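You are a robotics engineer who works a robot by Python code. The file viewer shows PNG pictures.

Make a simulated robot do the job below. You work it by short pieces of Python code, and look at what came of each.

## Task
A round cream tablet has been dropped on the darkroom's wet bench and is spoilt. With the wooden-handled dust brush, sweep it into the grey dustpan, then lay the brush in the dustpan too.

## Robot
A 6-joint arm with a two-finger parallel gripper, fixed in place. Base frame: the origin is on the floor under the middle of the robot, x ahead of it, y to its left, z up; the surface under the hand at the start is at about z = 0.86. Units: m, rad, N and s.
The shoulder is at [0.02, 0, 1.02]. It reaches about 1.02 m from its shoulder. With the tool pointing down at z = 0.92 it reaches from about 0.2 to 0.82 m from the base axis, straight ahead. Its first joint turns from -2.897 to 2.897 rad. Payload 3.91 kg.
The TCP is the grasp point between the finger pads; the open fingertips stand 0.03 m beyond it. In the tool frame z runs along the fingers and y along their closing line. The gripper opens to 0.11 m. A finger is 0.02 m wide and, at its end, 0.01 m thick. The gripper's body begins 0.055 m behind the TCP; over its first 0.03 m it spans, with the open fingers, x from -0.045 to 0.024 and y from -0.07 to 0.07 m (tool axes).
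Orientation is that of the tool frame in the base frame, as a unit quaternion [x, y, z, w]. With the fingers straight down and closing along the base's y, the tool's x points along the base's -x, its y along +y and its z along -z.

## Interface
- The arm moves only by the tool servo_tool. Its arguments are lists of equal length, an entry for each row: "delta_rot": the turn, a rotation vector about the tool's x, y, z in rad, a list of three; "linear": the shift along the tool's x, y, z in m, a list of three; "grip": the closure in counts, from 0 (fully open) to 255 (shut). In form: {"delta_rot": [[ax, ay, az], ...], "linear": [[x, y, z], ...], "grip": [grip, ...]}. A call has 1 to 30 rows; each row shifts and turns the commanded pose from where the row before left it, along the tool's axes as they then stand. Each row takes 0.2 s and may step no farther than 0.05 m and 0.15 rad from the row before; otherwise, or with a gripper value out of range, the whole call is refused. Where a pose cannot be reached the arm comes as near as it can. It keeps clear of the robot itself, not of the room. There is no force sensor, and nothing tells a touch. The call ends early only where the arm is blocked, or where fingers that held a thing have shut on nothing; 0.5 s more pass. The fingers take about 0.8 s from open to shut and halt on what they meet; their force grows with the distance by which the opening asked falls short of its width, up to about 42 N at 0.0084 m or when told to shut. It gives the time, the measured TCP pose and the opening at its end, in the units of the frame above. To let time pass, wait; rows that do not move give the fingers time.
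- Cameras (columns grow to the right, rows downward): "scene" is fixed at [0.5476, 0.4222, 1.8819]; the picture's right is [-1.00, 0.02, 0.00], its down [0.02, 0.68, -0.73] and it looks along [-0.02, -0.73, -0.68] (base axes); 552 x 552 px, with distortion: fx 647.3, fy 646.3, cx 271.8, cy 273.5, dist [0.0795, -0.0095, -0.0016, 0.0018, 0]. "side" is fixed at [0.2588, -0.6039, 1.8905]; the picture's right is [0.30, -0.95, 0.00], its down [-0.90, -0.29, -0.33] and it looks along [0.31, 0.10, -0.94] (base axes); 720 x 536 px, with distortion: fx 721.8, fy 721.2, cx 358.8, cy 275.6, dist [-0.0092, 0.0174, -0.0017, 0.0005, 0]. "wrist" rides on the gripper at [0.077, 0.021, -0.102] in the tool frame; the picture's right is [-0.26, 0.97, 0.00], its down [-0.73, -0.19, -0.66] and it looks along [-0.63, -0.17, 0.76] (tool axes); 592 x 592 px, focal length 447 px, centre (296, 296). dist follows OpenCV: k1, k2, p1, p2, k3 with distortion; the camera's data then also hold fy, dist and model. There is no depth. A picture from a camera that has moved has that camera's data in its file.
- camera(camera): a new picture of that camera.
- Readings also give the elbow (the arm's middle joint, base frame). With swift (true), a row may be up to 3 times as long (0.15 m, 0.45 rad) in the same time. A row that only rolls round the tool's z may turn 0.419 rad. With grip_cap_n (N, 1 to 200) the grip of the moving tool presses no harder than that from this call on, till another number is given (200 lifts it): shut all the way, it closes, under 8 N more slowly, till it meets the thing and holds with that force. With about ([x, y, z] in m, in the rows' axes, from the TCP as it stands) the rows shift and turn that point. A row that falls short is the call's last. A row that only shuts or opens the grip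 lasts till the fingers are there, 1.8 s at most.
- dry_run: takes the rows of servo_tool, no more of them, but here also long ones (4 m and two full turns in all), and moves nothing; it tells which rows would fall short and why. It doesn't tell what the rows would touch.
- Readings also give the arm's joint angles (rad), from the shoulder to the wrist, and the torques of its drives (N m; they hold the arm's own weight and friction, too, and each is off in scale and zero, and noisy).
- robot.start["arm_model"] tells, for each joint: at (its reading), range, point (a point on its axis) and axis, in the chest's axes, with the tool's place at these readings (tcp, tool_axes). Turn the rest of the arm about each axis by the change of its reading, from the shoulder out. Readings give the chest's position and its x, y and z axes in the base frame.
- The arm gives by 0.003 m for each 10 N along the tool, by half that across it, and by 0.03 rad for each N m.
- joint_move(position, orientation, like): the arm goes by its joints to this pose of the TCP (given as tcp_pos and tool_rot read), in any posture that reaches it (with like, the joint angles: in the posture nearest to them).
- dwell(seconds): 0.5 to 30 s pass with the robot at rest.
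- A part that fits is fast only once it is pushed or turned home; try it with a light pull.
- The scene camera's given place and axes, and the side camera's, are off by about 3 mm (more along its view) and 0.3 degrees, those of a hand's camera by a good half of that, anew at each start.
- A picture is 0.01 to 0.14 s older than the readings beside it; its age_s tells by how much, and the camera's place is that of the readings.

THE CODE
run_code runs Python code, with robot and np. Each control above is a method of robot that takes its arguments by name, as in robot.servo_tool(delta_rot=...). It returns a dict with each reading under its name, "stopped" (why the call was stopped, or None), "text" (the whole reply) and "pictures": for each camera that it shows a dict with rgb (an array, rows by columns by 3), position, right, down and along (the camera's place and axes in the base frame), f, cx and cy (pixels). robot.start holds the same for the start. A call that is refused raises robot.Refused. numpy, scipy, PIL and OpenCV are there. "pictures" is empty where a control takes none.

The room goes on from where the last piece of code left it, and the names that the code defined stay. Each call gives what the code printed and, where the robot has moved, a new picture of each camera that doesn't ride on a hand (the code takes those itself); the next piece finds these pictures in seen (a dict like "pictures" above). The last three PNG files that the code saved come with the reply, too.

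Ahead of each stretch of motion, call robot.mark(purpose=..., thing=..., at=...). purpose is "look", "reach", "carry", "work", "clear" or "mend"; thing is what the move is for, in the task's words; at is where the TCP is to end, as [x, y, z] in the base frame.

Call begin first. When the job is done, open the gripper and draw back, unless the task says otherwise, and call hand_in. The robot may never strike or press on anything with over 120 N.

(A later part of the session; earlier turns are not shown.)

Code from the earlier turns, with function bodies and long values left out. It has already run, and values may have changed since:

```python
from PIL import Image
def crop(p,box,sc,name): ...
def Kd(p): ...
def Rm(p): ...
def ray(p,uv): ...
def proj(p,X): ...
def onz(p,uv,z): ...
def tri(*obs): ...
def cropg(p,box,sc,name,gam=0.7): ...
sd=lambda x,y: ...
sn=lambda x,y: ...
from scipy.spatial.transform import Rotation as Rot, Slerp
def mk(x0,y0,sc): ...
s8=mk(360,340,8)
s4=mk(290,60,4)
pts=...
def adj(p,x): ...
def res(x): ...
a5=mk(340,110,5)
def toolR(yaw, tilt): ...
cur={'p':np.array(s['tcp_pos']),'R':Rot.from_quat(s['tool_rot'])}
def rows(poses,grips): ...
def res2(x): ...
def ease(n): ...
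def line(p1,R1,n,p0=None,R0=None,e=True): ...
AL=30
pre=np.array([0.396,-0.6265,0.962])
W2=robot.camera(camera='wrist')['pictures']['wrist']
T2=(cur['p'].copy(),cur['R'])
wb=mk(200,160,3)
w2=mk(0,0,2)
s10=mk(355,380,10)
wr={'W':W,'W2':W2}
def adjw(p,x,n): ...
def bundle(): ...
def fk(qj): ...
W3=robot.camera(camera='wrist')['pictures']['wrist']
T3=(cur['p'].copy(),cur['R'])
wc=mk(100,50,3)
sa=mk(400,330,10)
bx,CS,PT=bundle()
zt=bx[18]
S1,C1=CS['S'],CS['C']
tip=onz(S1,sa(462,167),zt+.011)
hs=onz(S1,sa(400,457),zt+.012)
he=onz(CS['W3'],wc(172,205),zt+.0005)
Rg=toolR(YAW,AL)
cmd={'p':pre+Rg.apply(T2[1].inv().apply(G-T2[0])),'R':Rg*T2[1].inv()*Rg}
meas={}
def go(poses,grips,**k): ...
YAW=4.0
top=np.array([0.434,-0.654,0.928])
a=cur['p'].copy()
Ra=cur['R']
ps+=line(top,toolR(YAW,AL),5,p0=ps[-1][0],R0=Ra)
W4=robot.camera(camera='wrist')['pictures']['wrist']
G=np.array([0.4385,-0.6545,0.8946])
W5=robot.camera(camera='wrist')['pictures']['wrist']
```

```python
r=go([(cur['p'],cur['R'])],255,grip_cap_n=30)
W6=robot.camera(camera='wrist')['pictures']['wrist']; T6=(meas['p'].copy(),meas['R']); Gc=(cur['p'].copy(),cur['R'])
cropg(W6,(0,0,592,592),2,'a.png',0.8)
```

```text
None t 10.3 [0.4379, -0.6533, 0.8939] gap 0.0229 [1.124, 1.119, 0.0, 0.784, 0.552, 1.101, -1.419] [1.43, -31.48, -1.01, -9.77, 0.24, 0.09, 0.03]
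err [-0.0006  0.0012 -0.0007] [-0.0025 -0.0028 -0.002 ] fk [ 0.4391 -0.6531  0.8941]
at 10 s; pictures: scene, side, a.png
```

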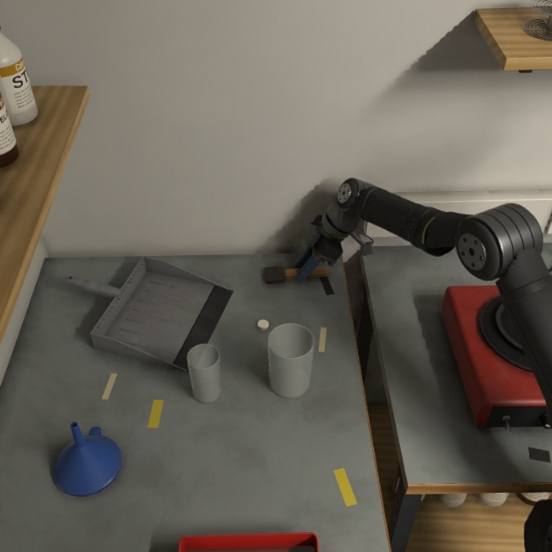

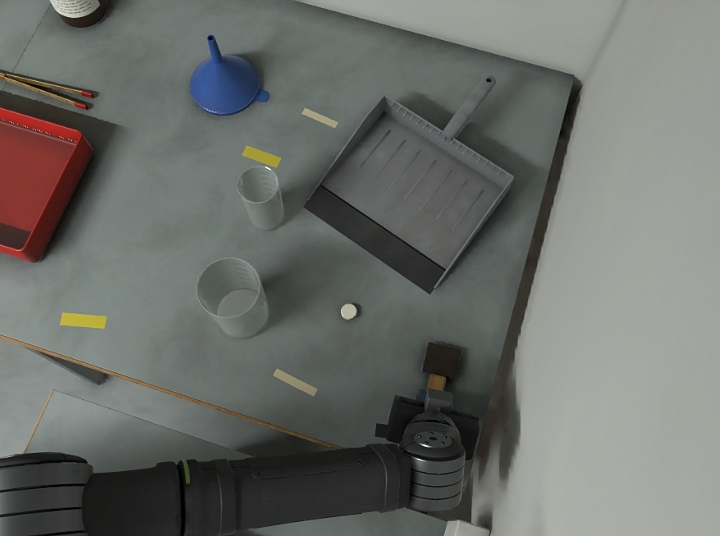

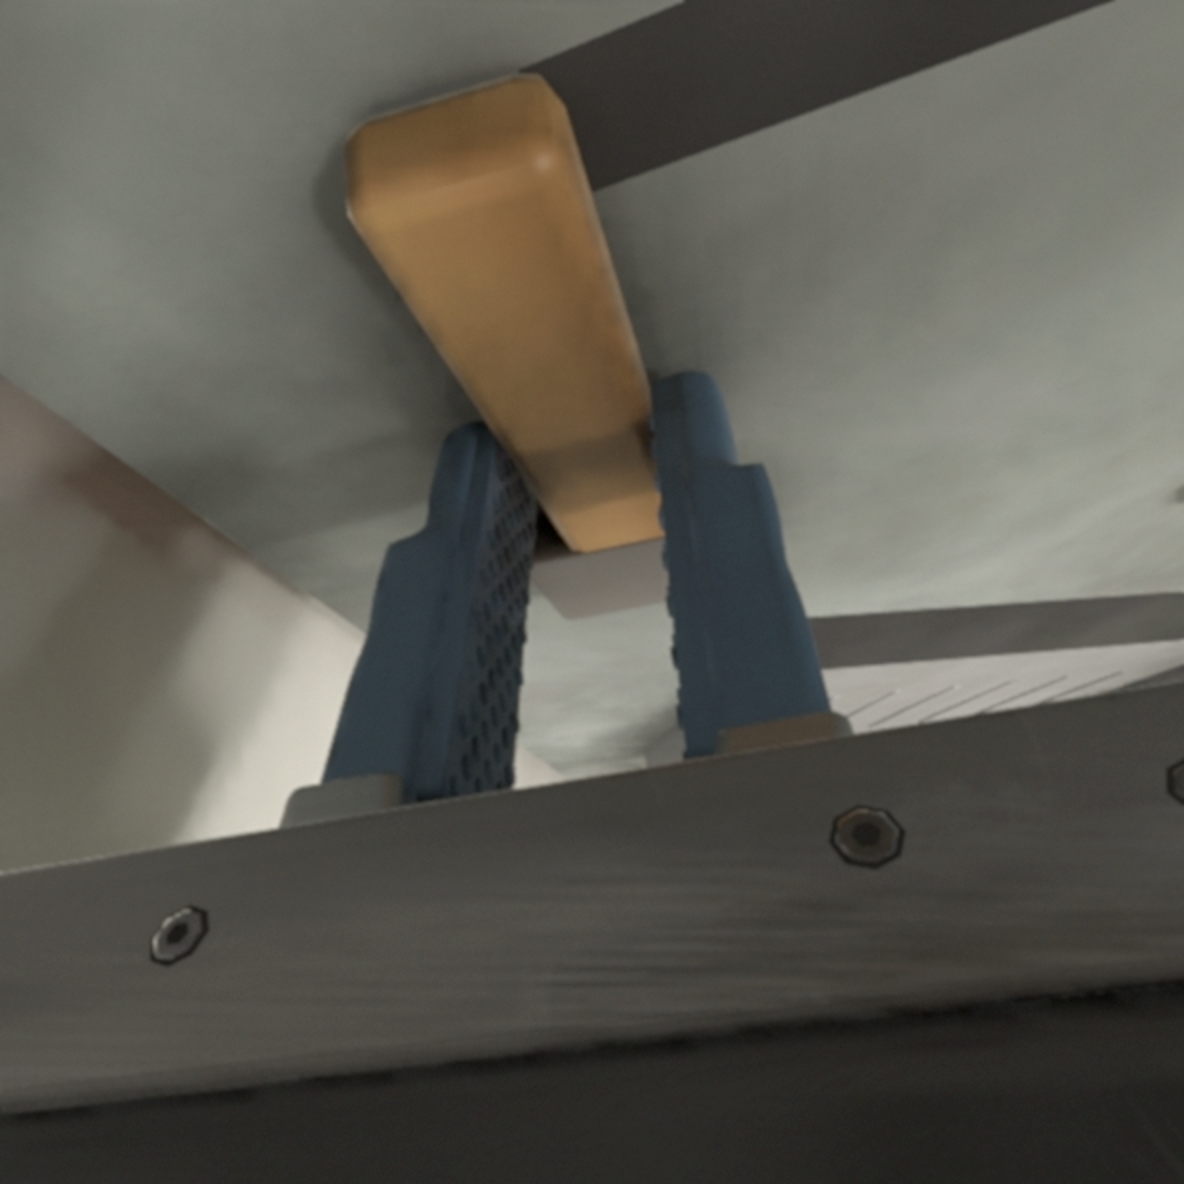

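```python
L,Rr=PT['lipL'],PT['lipR']; lc=(L+Rr)/2; v=(L-Rr); v[2]=0; print('width',np.linalg.norm(v)); v/=np.linalg.norm(v); u=np.array([v[1],-v[0],0]); print(lc,u,np.degrees(np.arctan2(u[1],u[0])))
def pan(X): d=np.array(X)-lc; return np.array([d@u,d@v,X[2]-zt])
def unpan(s_,l_,h): X=lc+s_*u+l_*v; X[2]=zt+h; return X
def linehit(p,a,b,q,uv):
    o,va=ray(p,a);_,vb=ray(p,b);n=np.cross(va,vb);o2,d=ray(q,uv);return o2+d*((o-o2)@n)/(d@n)
A2,A3=CS['W2'],CS['W3']
fixw=lambda p:adjw(p,bx[12:18],np.zeros(6))
A4,A5,A6=fixw(W4),fixw(W5),fixw(W6)
for nm,q,uv in(('2',A2,wb(400,305)),('3',A3,w2(720,647)),('4',A4,w2(1100,516)),('5',A5,w2(1100,599)),('6',A6,w2(1000,604))): print('lip',nm,pan(linehit(S1,s4(53,586),s4(560,937),q,uv)))
for nm,q,uv in(('2',A2,wb(300,382)),('2',A2,wb(600,392)),('3',A3,w2(720,690)),('4',A4,w2(1100,572)),('5',A5,w2(1100,646)),('6',A6,w2(1000,654))): print('crest',nm,pan(linehit(S1,s4(126,499),s4(622,836),q,uv)))
ribS=[(652,680),(587,636),(524,597),(462,555),(399,514),(343,470),(279,431)]; ribW=[(240,447),(321,449),(399,448),(470,450),(536,450),(604,451)]
for a,b in zip(ribS,ribW): X,e=tri((S1,s4(*a)),(A2,wb(*b))); print('rib front',pan(X),e)
ribS=[(773,522),(709,482),(647,441),(585,400),(523,360),(462,320)]; ribW=[(178,516),(240,516),(307,516),(372,516),(435,515),(496,514)]
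for a,b in zip(ribS,ribW): X,e=tri((S1,s4(*a)),(A2,wb(*b))); print('rib back',pan(X),e)
for uv in((250,530),(500,527)): print('back floor',pan(linehit(S1,s4(378,208),s4(850,513),A2,wb(*uv))))
print('backs',pan(PT['backL']),pan(PT['backR']),'tablet',pan(PT['tablet']))
print('tablet now',onz(S1,(348.8,311),zt+.007))
cropg(seen['side'],(400,330,480,430),10,'a.png',0.5)
cropg(seen['side'],(390,220,480,310),10,'b.png',0.5)
cropg(W4,(340,240,440,360),8,'c.png',0.7)
```

```text
width 0.24006990174117201
[ 0.6414 -0.4908  0.8619] [ 0.9452 -0.3265  0.    ] -19.058855618786446
lip 2 [-0.0002 -0.0809  0.0001]
lip 3 [-0.0002 -0.0714  0.    ]
lip 4 [-0.0004  0.0059 -0.    ]
lip 5 [-0.0002 -0.0091 -0.0005]
lip 6 [ 0.0001 -0.0487 -0.0011]
crest 2 [ 0.0449 -0.0928  0.0049]
crest 2 [0.0443 0.0148 0.0057]
crest 3 [ 0.0445 -0.0468  0.0057]
crest 4 [0.0442 0.0404 0.0058]
crest 5 [0.0445 0.0256 0.0049]
crest 6 [ 0.0446 -0.0204  0.005 ]
rib front [ 0.1046 -0.0897  0.0041] [0.0004, 0.0004]
rib front [ 0.1047 -0.0595  0.0046] [0.0005, 0.0005]
rib front [ 0.1034 -0.0301  0.0046] [0.0001, 0.0001]
rib front [ 0.1035 -0.0008  0.005 ] [0.0003, 0.0003]
rib front [0.1038 0.0286 0.0046] [0.0011, 0.0011]
rib front [0.1052 0.0586 0.0046] [0.0003, 0.0003]
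rib back [ 0.1876 -0.0876  0.0035] [0.0019, 0.0019]
rib back [ 0.1876 -0.0596  0.0036] [0.0, 0.0]
rib back [ 0.1878 -0.0301  0.004 ] [0.0001, 0.0001]
rib back [ 0.1879 -0.0004  0.0043] [0.0003, 0.0003]
rib back [0.1878 0.0296 0.0044] [0.0003, 0.0003]
rib back [0.1879 0.0598 0.0043] [0.0001, 0.0001]
back floor [ 0.2098 -0.047   0.0032]
back floor [0.2094 0.0744 0.0041]
backs [0.2117 0.121  0.046 ] [ 0.2137 -0.1195  0.0451] tablet [-0.0951 -0.0406  0.0071]
tablet now [ 0.5382 -0.4982  0.8689]
at 10 s; pictures: a.png, b.png, c.png
```

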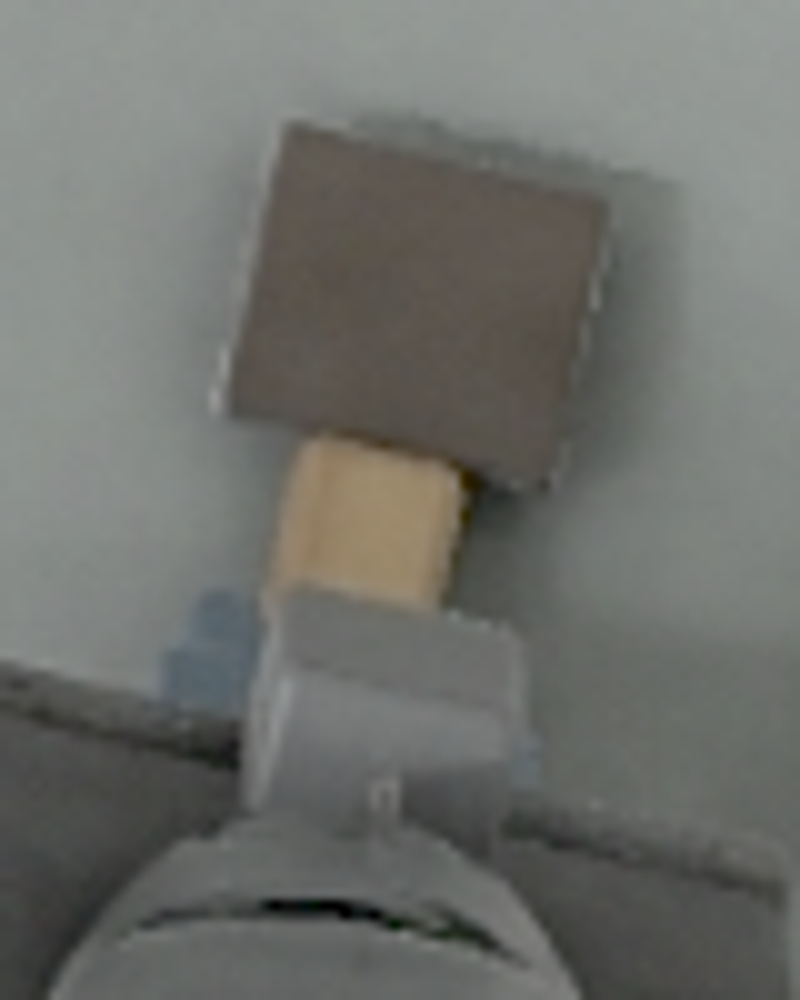

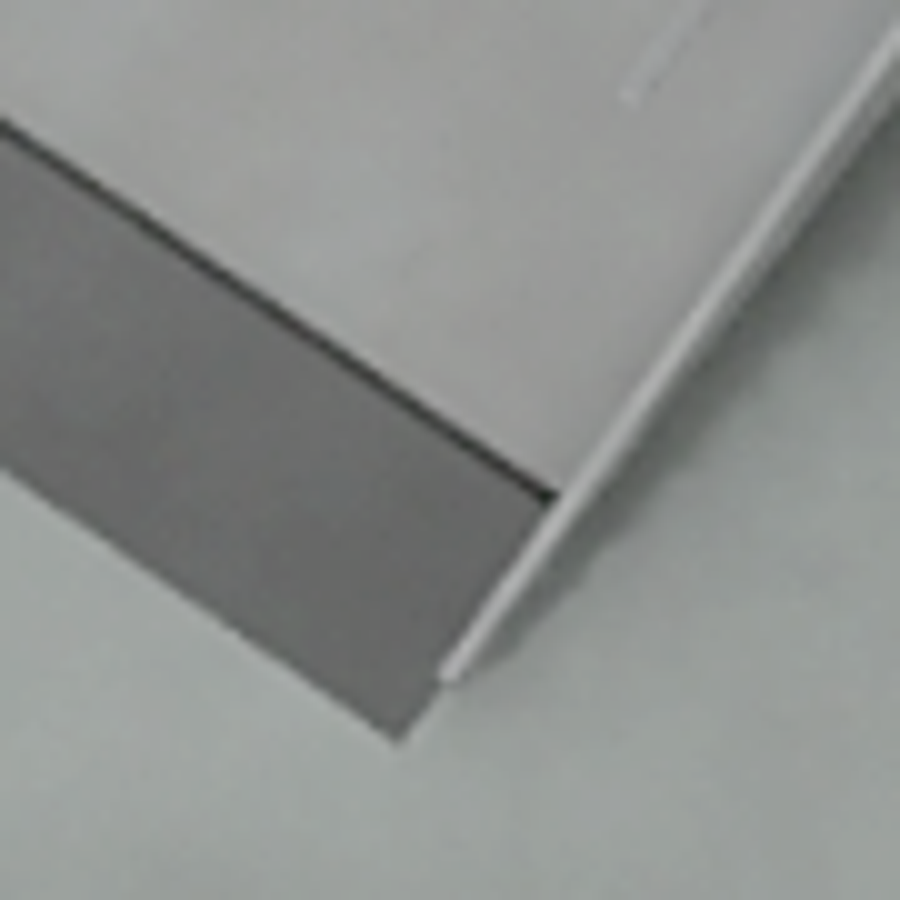

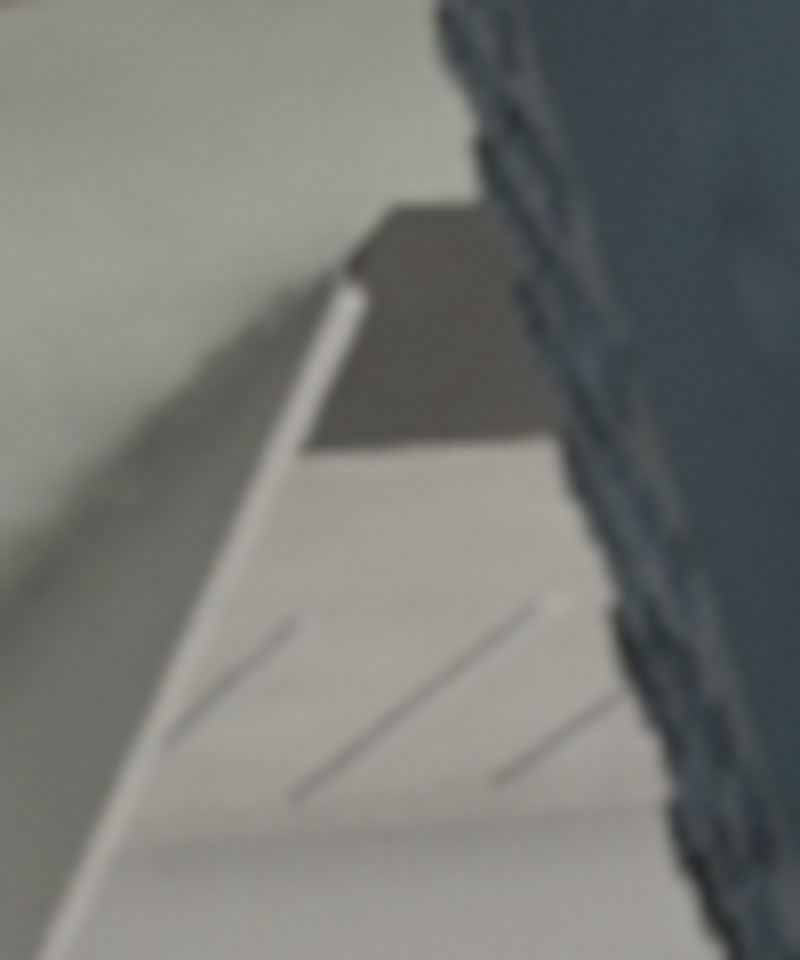

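```python
tp=onz(S1,sa(447,160),zt+.011); tp[2]=zt+0.001
pg=np.array([0.4385,-0.6533,0.8941]); Rgm=T6[1]
tipT=Rgm.inv().apply(tp-pg); print(tp,tipT)
tipT[1]=0
PY=np.degrees(np.arctan2(u[1],u[0]))
def attip(X,yaw,th):
    R=toolR(yaw,AL-th); return (np.array(X)-R.apply(tipT),R)
TH=20; lt=-0.0406
for th in(20,15):
  for s_ in(-0.13,0,0.085,0.1):
    p,R=attip(unpan(s_,lt,0.005),PY,th); wp=p-R.apply([0,0,.205]); print(th,s_,p,np.linalg.norm(wp-[0.02,0,1.02]))
from scipy.interpolate import BPoly
def bez(ctrl,R1,n,rot0=0.0):
    B=BPoly(np.array(ctrl)[:,None,:],[0,1]); sl=Slerp([0,1],Rot.concatenate([cur['R'],R1]))
    return [(B(t),sl(float(np.clip((t-rot0)/(1-rot0),0,1)))) for t in ease(n)]
t0=cur['p']+cur['R'].apply(tipT); t1=unpan(-0.135,lt,0.007); p1,R1=attip(t1,PY,TH)
tips=bez([t0,t0+[0,0,.055],t1+[0,-0.01,.045],t1],R1,14,0.08)
ps=[(X-R.apply(tipT),R) for X,R in tips]
for (X,R),(p,_) in zip(tips,ps): print(X,p)
print(robot.dry_run(**rows(ps+[attip(unpan(0.085,lt,0.005),PY,TH)],255))['text'])
robot.mark(purpose='carry',thing='wooden-handled dust brush',at=p1.tolist())
r=go(ps,255)
W7=robot.camera(camera='wrist')['pictures']['wrist']; T7=(meas['p'].copy(),meas['R'])
cropg(W7,(0,0,592,592),2,'a.png',0.8)
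print('tip',pan(meas['p']+meas['R'].apply(tipT)))
```

```text
[ 0.5297 -0.6457  0.8629] [-0.0634  0.0009  0.0729]
20 -0.13 [ 0.4343 -0.4622  0.9277] 0.5999107690514673
20 0 [ 0.5572 -0.5046  0.9277] 0.7131530000944899
20 0.085 [ 0.6375 -0.5324  0.9277] 0.789990745865357
20 0.1 [ 0.6517 -0.5373  0.9277] 0.8037209775723217
15 -0.13 [ 0.4296 -0.4605  0.9209] 0.5791295206844936
15 0 [ 0.5524 -0.503   0.9209] 0.6915501381068736
15 0.085 [ 0.6328 -0.5307  0.9209] 0.7680617836674757
15 0.1 [ 0.6469 -0.5356  0.9209] 0.7817459076460306
[ 0.5297 -0.648   0.8655] [ 0.4385 -0.6544  0.897 ]
[ 0.5294 -0.6468  0.8717] [ 0.4382 -0.6531  0.9032]
[ 0.5286 -0.6422  0.8802] [ 0.4377 -0.6471  0.9129]
[ 0.5267 -0.6324  0.889 ] [ 0.4368 -0.6343  0.9245]
[ 0.5237 -0.6164  0.8966] [ 0.4351 -0.6149  0.9352]
[ 0.5197 -0.595   0.9017] [ 0.4328 -0.5899  0.9437]
[ 0.5151 -0.5703  0.9035] [ 0.4303 -0.5615  0.9491]
[ 0.5106 -0.5453  0.902 ] [ 0.4282 -0.5328  0.9509]
[ 0.5066 -0.523   0.8974] [ 0.4267 -0.5071  0.9496]
[ 0.5036 -0.5056  0.8907] [ 0.4263 -0.4868  0.9457]
[ 0.5017 -0.4941  0.8831] [ 0.4269 -0.4729  0.9405]
[ 0.5008 -0.488   0.876 ] [ 0.428  -0.465   0.9352]
[ 0.5006 -0.4856  0.8708] [ 0.4291 -0.4615  0.9313]
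[ 0.5006 -0.4851  0.8689] [ 0.4296 -0.4605  0.9297]
every row is in reach
None t 13.6 [0.4305, -0.4592, 0.93] gap 0.0229 [0.874, 0.716, 0.0, 1.375, 0.117, 0.908, -0.611] [0.84, -24.15, -0.94, -8.43, -0.14, -0.08, 0.06]
err [0.0009 0.0013 0.0003] [-0.0056 -0.0012 -0.0055] fk [ 0.4291 -0.4595  0.9297]
tip [-0.1345 -0.0383  0.0074]
at 14 s; pictures: scene, side, a.png
```

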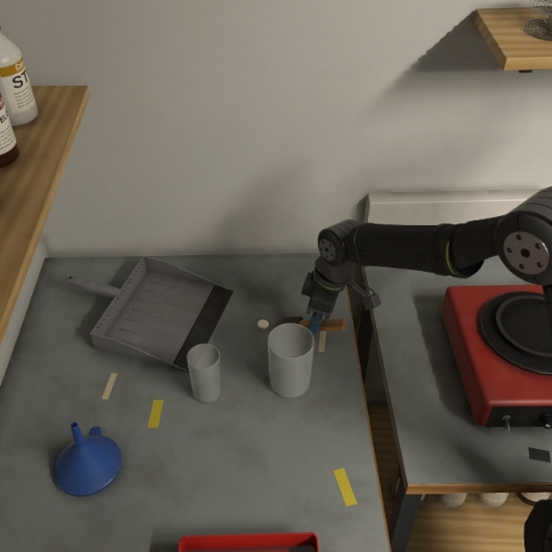

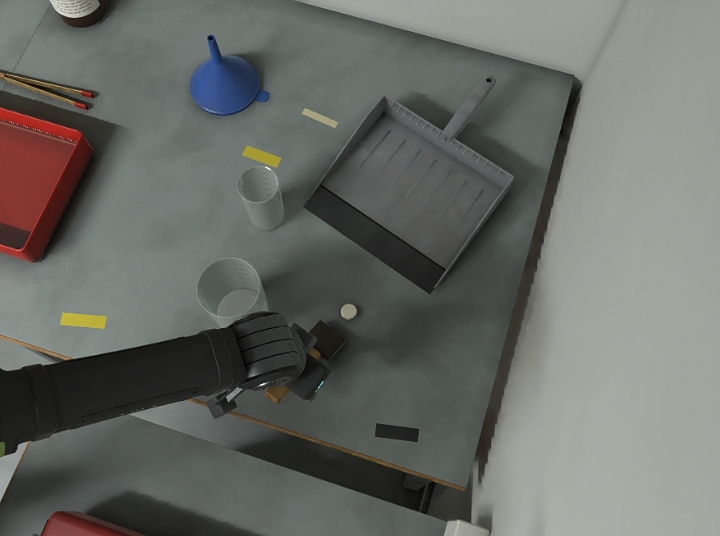

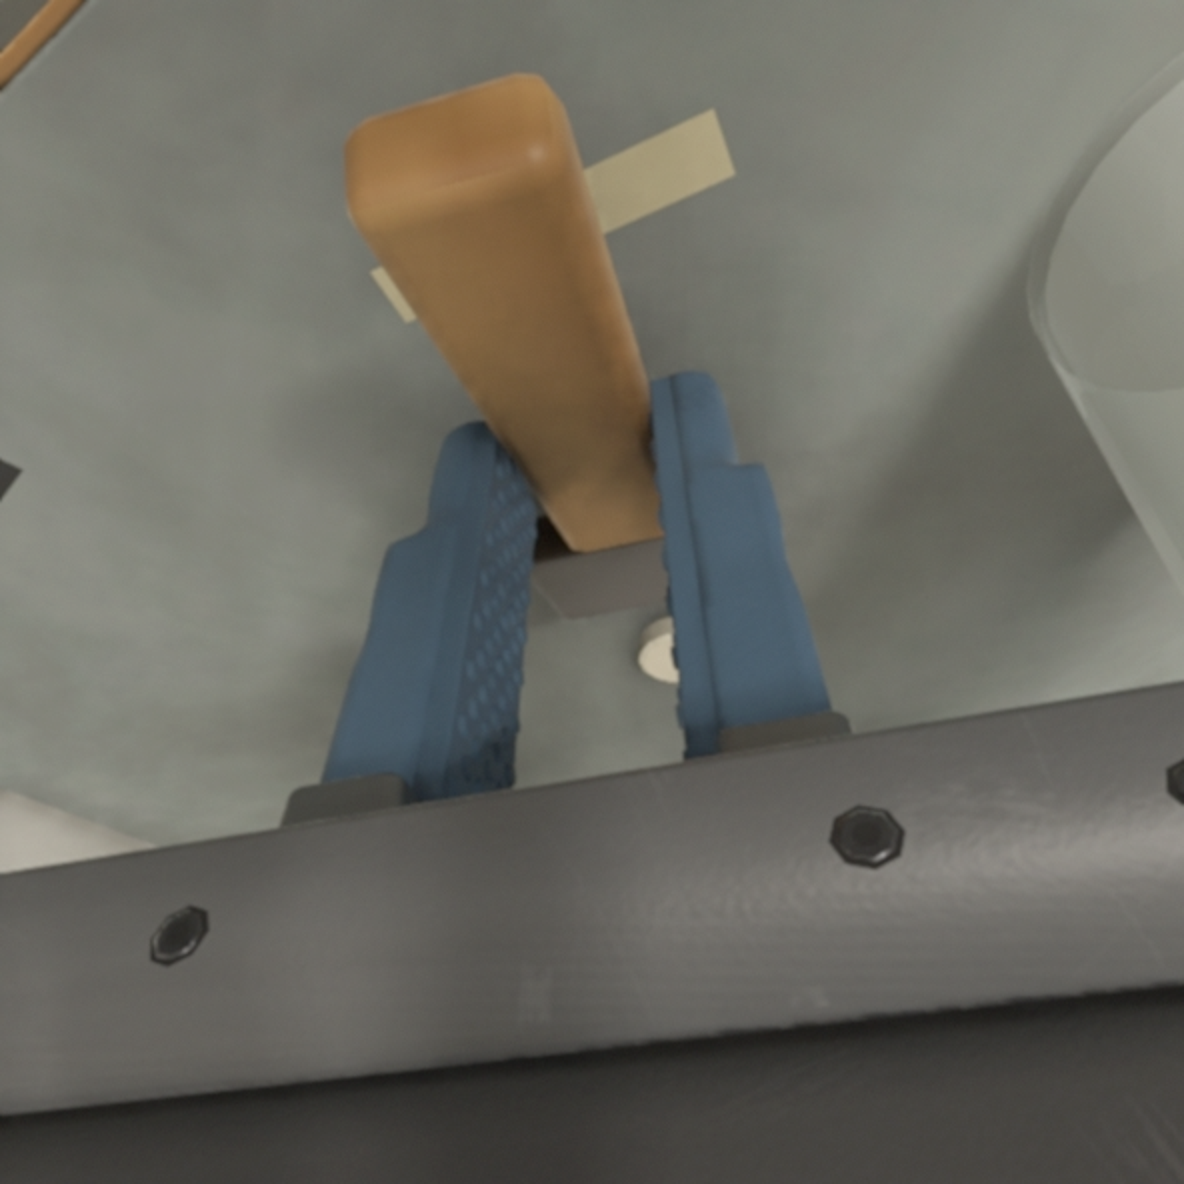

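```python
lt=-0.042
def hs_(s_): return float(np.interp(s_,[-0.135,-0.120,0.0,0.040,0.045,0.054,0.2],[0.007,0.0013,0.0014,0.0068,0.0068,0.0050,0.0050]))
ss=[-0.131,-0.125,-0.118,-0.110,-0.101,-0.091,-0.081,-0.071,-0.061,-0.051,-0.042,-0.034,-0.027,-0.021,-0.016,-0.012,-0.009]
ps=[attip(unpan(x,lt,hs_(x)),PY,TH) for x in ss]
robot.mark(purpose='work',thing='round cream tablet',at=ps[-1][0].tolist())
r=go(ps,255)
W8=robot.camera(camera='wrist')['pictures']['wrist']
cropg(W8,(0,0,592,592),2,'a.png',0.8)
print('tip',pan(meas['p']+meas['R'].apply(tipT)))
cropg(robot.camera(camera='side')['pictures']['side'],(290,180,470,340),5,'b.png',0.6)
cropg(robot.camera(camera='scene')['pictures']['scene'],(160,270,300,380),7,'c.png',0.6)
```

```text
None t 17.3 [0.5483, -0.5011, 0.9253] gap 0.0229 [0.782, 0.962, 0.0, 0.939, 0.087, 1.087, -0.487] [0.8, -29.76, -1.18, -9.41, -0.11, -0.22, 0.05]
err [0.0001 0.0019 0.0012] [-0.0033  0.0004 -0.0057] fk [ 0.5474 -0.5016  0.9248]
tip [-0.0096 -0.0396  0.0026]
at 17 s; pictures: scene, side, a.png, b.png, c.png
```

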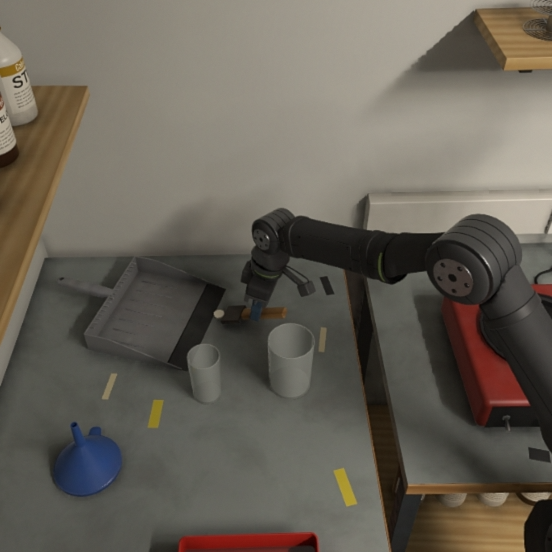

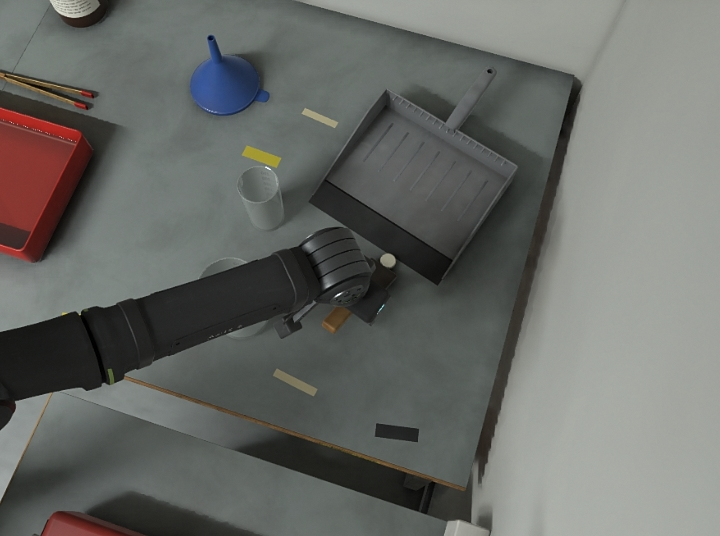

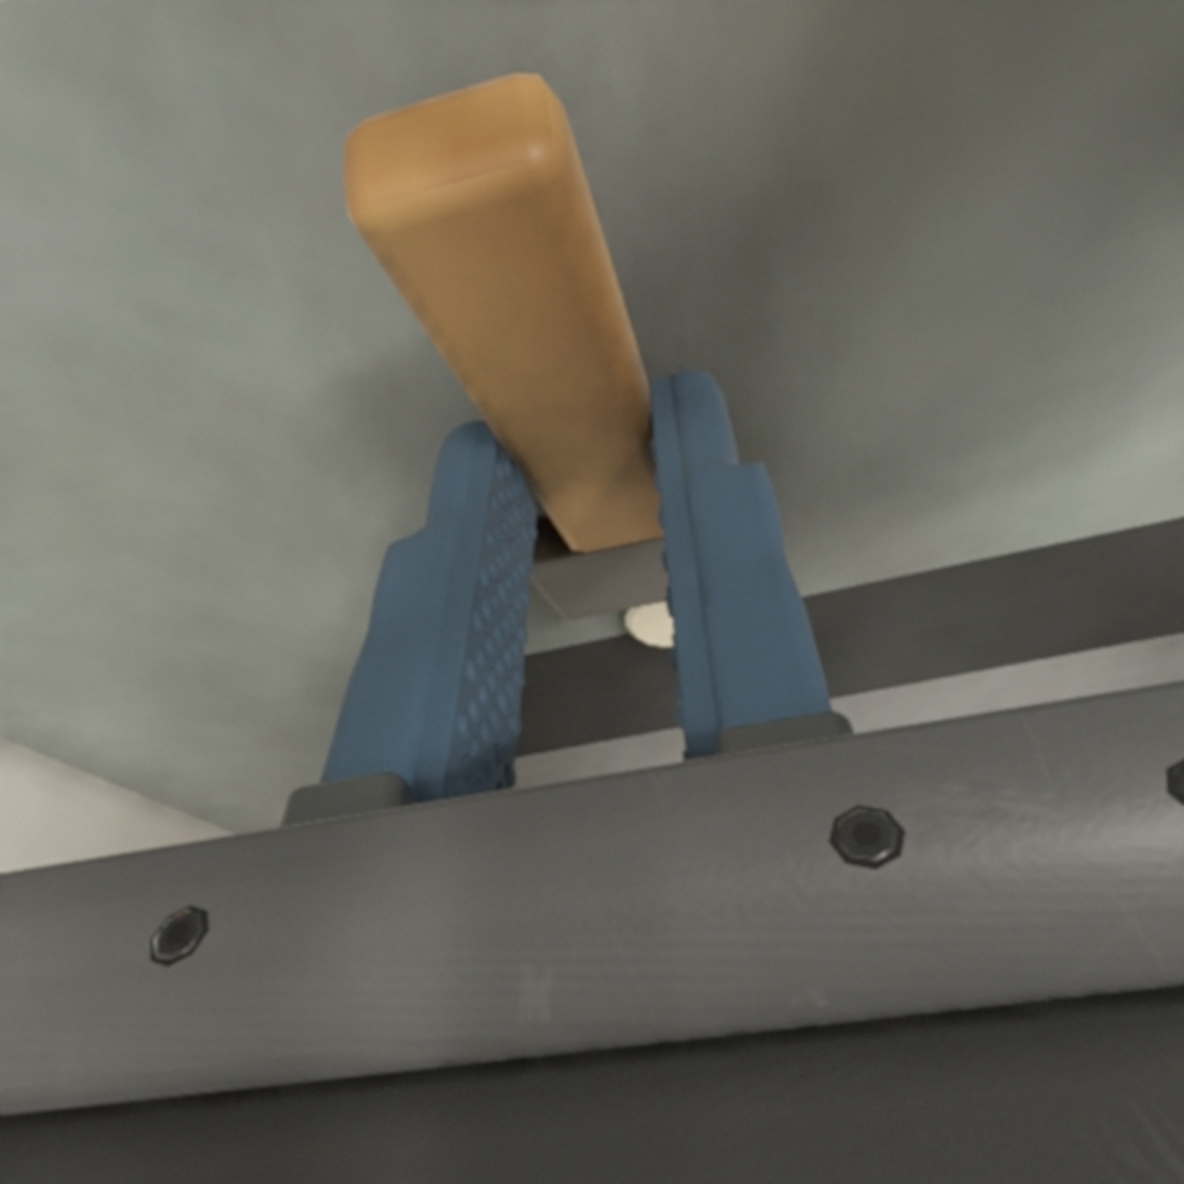

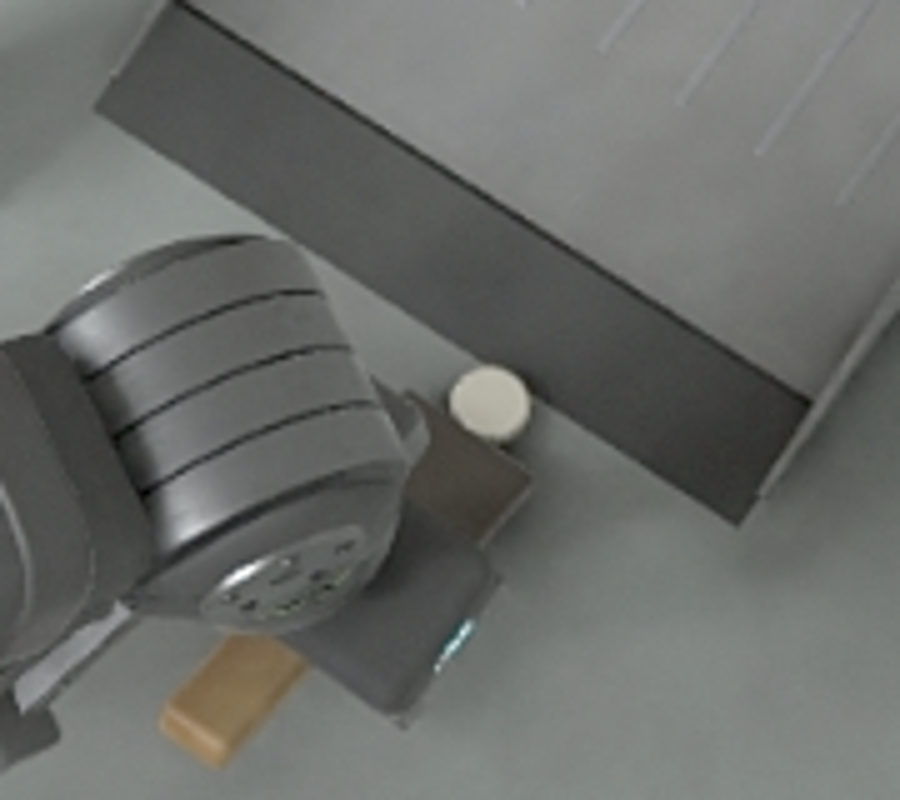

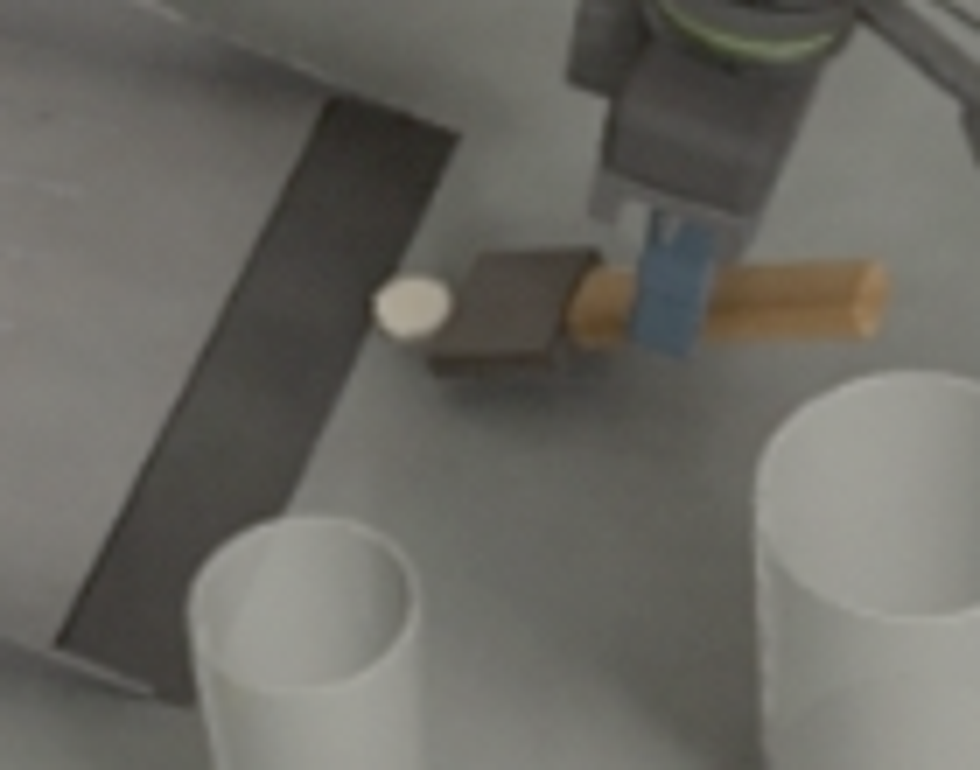

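```python
sb=mk(290,180,5); cc=mk(160,270,7)
lc0,u0,v0=lc.copy(),u.copy(),v.copy()
def setpan(uvL,uvR):
    global lc,u,v,PY
    L,Rr=onz(S1,uvL,zt),onz(S1,uvR,zt); lc=(L+Rr)/2; v=L-Rr; w=np.linalg.norm(v); v/=w; u=np.array([v[1],-v[0],0]); PY=np.degrees(np.arctan2(u[1],u[0]))
    print('pan',lc,w,PY,'moved',lc-lc0)
setpan(sb(94,106),sb(739,527))
X,e=tri((S1,sb(490,402)),(C1,cc(413,303))); print(pan(X),e)
A8=fixw(W8)
print(pan(onz(S1,sb(490,402),zt+.007)), np.linalg.norm(onz(S1,sb(450,402),zt+.007)-onz(S1,sb(530,402),zt+.007)))
print('tablet far top',pan(onz(A8,w2(668,648),zt+.007)),'lip',pan(onz(A8,w2(580,645),zt)))
X,e=tri((S1,sb(532,476)),(C1,cc(485,254)),(A8,w2(570,619))); print('brush corner',pan(X),e)
def avg(cam,n=8):
    ims=[robot.camera(camera=cam)['pictures'][cam] for _ in range(n)]; q=dict(ims[0]); q['rgb']=np.mean([i['rgb'] for i in ims],0); return q
cropg(avg('side'),(365,240,415,290),20,'a.png',0.6)
cropg(avg('scene'),(200,295,250,335),20,'b.png',0.6)
a=Image.fromarray(W2['rgb']).crop((425,185,480,230)).resize((660,540),Image.BICUBIC)
b=Image.fromarray(W3['rgb']).crop((465,260,520,305)).resize((660,540),Image.BICUBIC)
c=Image.fromarray(W3['rgb']).crop((280,310,335,355)).resize((660,540),Image.BICUBIC)
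d=Image.fromarray(W5['rgb']).crop((375,298,430,343)).resize((660,540),Image.BICUBIC)
Image.fromarray(np.vstack([np.hstack([a,b]),np.hstack([c,d])])).save('c.png')
```

```text
pan [ 0.6552 -0.4967  0.8619] 0.24041072528610055 -17.46452684669618 moved [ 0.0138 -0.006   0.    ]
[-0.0126 -0.0381  0.0082] [0.0001, 0.0001]
[-0.0123 -0.0379  0.007 ] 0.024091264115724605
tablet far top [ 0.0024 -0.0413  0.007 ] lip [ 0.0024 -0.0658  0.    ]
brush corner [-0.0268 -0.0612  0.0122] [0.0012, 0.0017, 0.0014]
at 17 s; pictures: a.png, b.png, c.png
```

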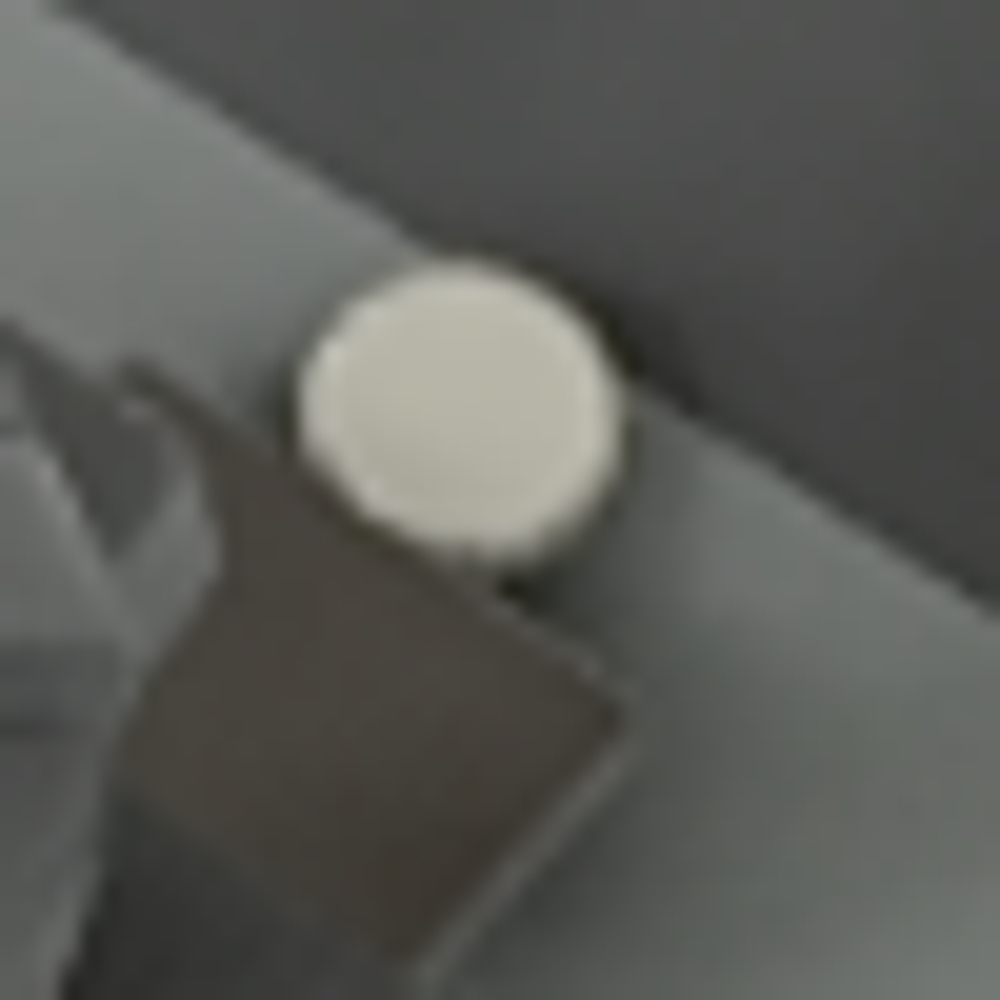

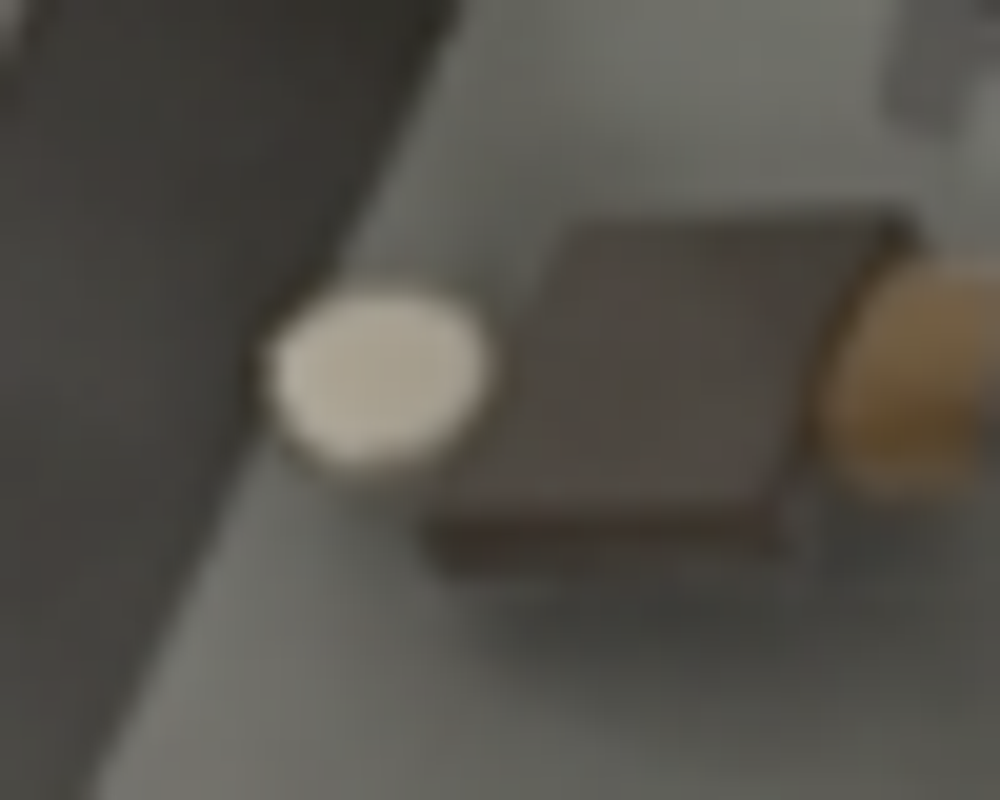

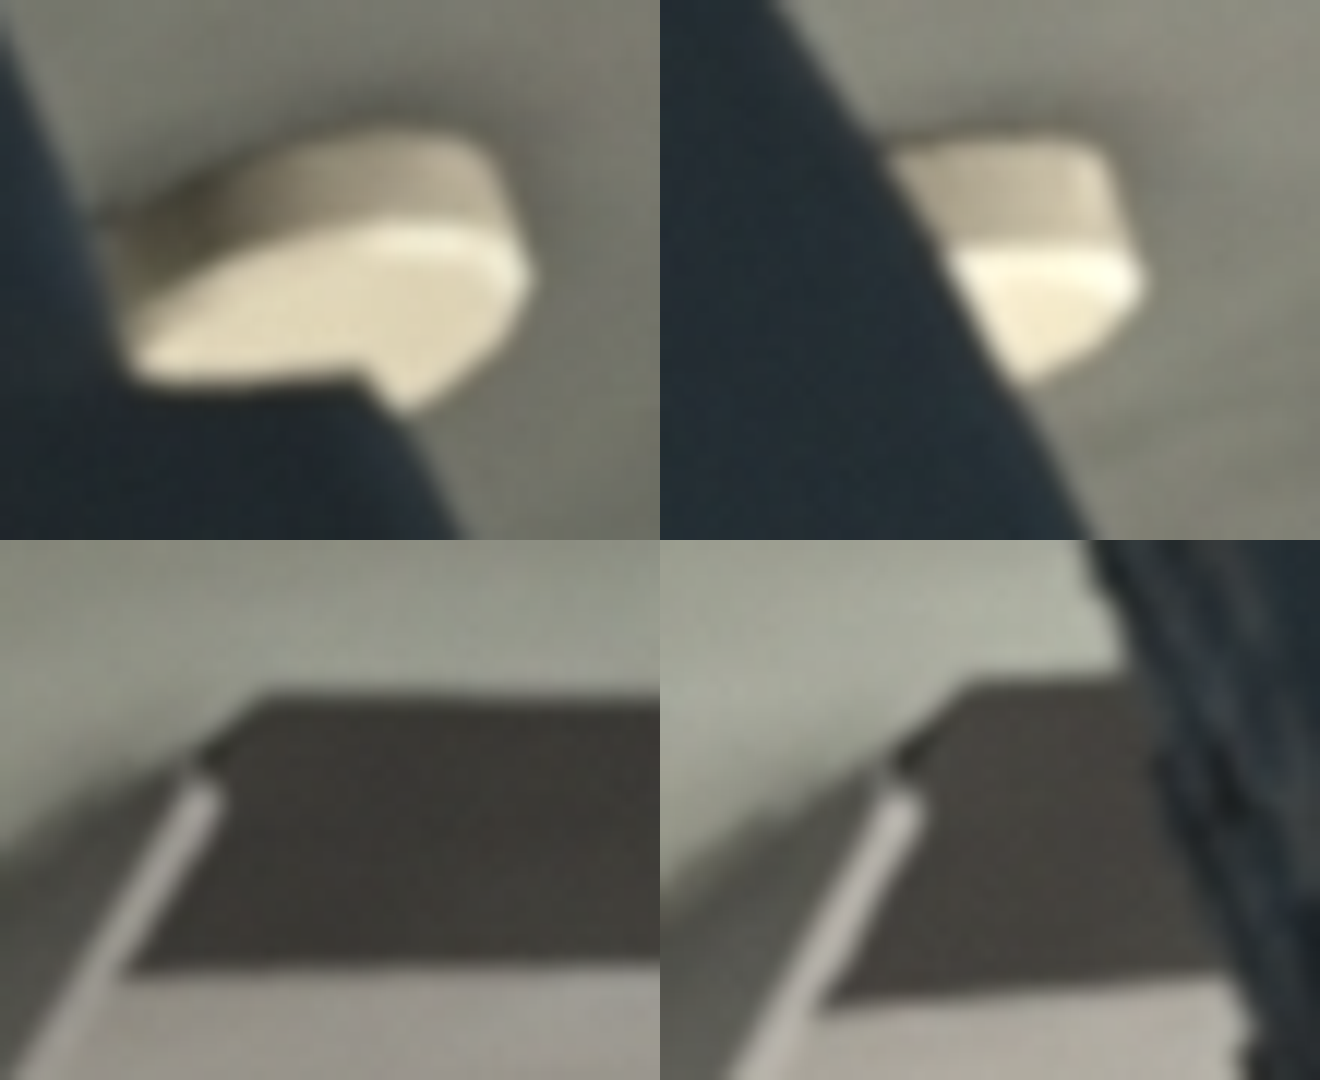

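```python
from scipy.optimize import nnls
import time
def sim(P,vb,gap,th,travel=0.006):
    dt,tau,d,mu,mub,M,step=P; m=.0045;Rt=.012;H=.0035;I=m*(3*Rt**2+4*H*H)/12
    Mi=np.array([1/m,1/m,1/I,1/M]); q=np.array([-Rt-gap,H,0,0.]); vv=np.zeros(4)
    t_=np.radians(th); nb=np.array([np.cos(t_),-np.sin(t_)])
    b=np.array([q[0]-Rt-vb*dt*(3+np.random.rand()),2*H]); B=2/(d*tau);K=1/(d*tau*tau)
    for k in range(int((gap+travel)/vb/dt)+4):
        c,s_=np.cos(q[2]),np.sin(q[2]); ex=np.array([c,s_]);ez=np.array([-s_,c]); C_=q[:2]
        fb,rb,rt=C_+Rt*ex-H*ez,C_-Rt*ex-H*ez,C_-Rt*ex+H*ez; con=[]
        for p in(fb,rb):
            if p[1]<0: con.append((p,np.array([0,1.]),p[1],mu,0,0))
        g=(rt-b)@nb
        if g<0: con.append((rt,nb,g,mub,0,vb))
        e=np.array([q[3],step]); nr=np.array([-.139,.990])
        g1=-(e-fb)@ex; g2=(fb-e)@nr; g3=(fb-e)@ez if q[2]>.14 else -1
        g=max(g1,g2,g3)
        if g<0: con.append((e,-ex,g,mu,1,0) if g==g1 else (fb,nr,g,mu,1,0))
        a0=np.array([0,-9.81,0,0.]); a0[3]=-min(mu*9.81,1e9) if vv[3]>1e-5 else 0
        def solve(Mi,a0):
            if not con: return a0,0
            J=[];ar=[];Rr_=[]
            for p,n,g,f,ip,vo in con:
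                r_=p-C_; t=np.array([-n[1],n[0]])
                for sg in(1,-1):
                    w=n+sg*f*t; j=np.array([w[0],w[1],r_[0]*w[1]-r_[1]*w[0],-w[0]*ip]); J.append(j)
                    ar.append(-B*(j@vv-w[0]*vo)-K*g); Rr_.append((1-d)/d/m*2*f*f*(1+f*f)/2+1e-9)
            J=np.array(J);A=(J*Mi)@J.T+np.diag(Rr_); Lc=np.linalg.cholesky(A)
            f,_=nnls(Lc.T,np.linalg.solve(Lc,np.array(ar)-J@a0)); F=J.T@f
            return a0+Mi*F,F[3]
        if vv[3]<=1e-5:
            a,F=solve(Mi*[1,1,1,0],a0)
            if F>mu*M*9.81: a0[3]=-mu*9.81; a,F=solve(Mi,a0)
        else: a,F=solve(Mi,a0)
        vv=vv+a*dt; vv[3]=max(vv[3],0); q=q+vv*dt; b[0]+=vb*dt
        if q[0]+Rt-q[3]>0.003: return True
    return False
rng=np.random.default_rng(0); t0_=time.time(); Ps=[]
while len(Ps)<60 and time.time()-t0_<15:
    dt=rng.choice([.001,.002]); P=(dt,rng.choice([.004,.005,.008,.01,.02]),rng.choice([.9,.95,.99]),rng.uniform(.3,.8),rng.uniform(.5,1),rng.uniform(.08,.25),rng.choice([.0001,.0002,.0003,.0005]))
    if not sim(P,.025,.0005,20,.004): Ps.append(P)
print(len(Ps),np.unique([p[-1] for p in Ps],return_counts=True))
for th in(20,5):
  for gap in(0,.012):
    print(th,gap,[(vb,round(np.mean([sim(P,vb,gap,th,.01) for P in Ps]),2)) for vb in(.1,.15,.25,.4)])
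```

```text
23 (array([0.0002, 0.0003, 0.0005]), array([ 6, 12,  5]))
20 0 [(0.1, np.float64(1.0)), (0.15, np.float64(0.87)), (0.25, np.float64(0.91)), (0.4, np.float64(0.91))]
20 0.012 [(0.1, np.float64(0.96)), (0.15, np.float64(1.0)), (0.25, np.float64(1.0)), (0.4, np.float64(1.0))]
5 0 [(0.1, np.float64(1.0)), (0.15, np.float64(0.83)), (0.25, np.float64(0.91)), (0.4, np.float64(0.91))]
5 0.012 [(0.1, np.float64(1.0)), (0.15, np.float64(1.0)), (0.25, np.float64(1.0)), (0.4, np.float64(1.0))]
at 17 s; pictures: none, as the robot has not moved
```

```python
c0=pan(cur['p']+cur['R'].apply(tipT)); print(c0)
lt=c0[1]; TH=15; sb0=c0[0]-0.046
ps=[attip(unpan(c0[0]+(sb0-c0[0])*t,lt,c0[2]+(0.0025-c0[2])*min(1,3*t)),-19.06+(PY+19.06)*t,20-5*t) for t in ease(5)]
ps+=[attip(unpan(sb0+0.015,lt,0.0023),PY,TH),attip(unpan(sb0+0.0645,lt,0.0020),PY,TH)]
robot.mark(purpose='mend',thing='round cream tablet',at=ps[-1][0].tolist())
r=go(ps,255)
W9=robot.camera(camera='wrist')['pictures']['wrist']
cropg(W9,(0,0,592,592),2,'a.png',0.8)
print('tip',pan(meas['p']+meas['R'].apply(tipT)))
cropg(robot.camera(camera='side')['pictures']['side'],(290,180,470,340),5,'b.png',0.6)
cropg(robot.camera(camera='scene')['pictures']['scene'],(160,270,300,380),7,'c.png',0.6)
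```

```text
[-0.0251 -0.0402  0.0014]
None t 19.2 [0.5604, -0.5099, 0.9188] gap 0.0229 [0.789, 0.976, 0.0, 0.942, 0.145, 0.998, -0.552] [1.02, -29.6, -1.11, -9.35, -0.04, -0.15, -0.01]
err [-0.     -0.0009  0.0009] [-0.0031  0.0026  0.0014] fk [ 0.5614 -0.5101  0.9177]
tip [-0.0065 -0.0409  0.0027]
at 19 s; pictures: scene, side, a.png, b.png, c.png
```

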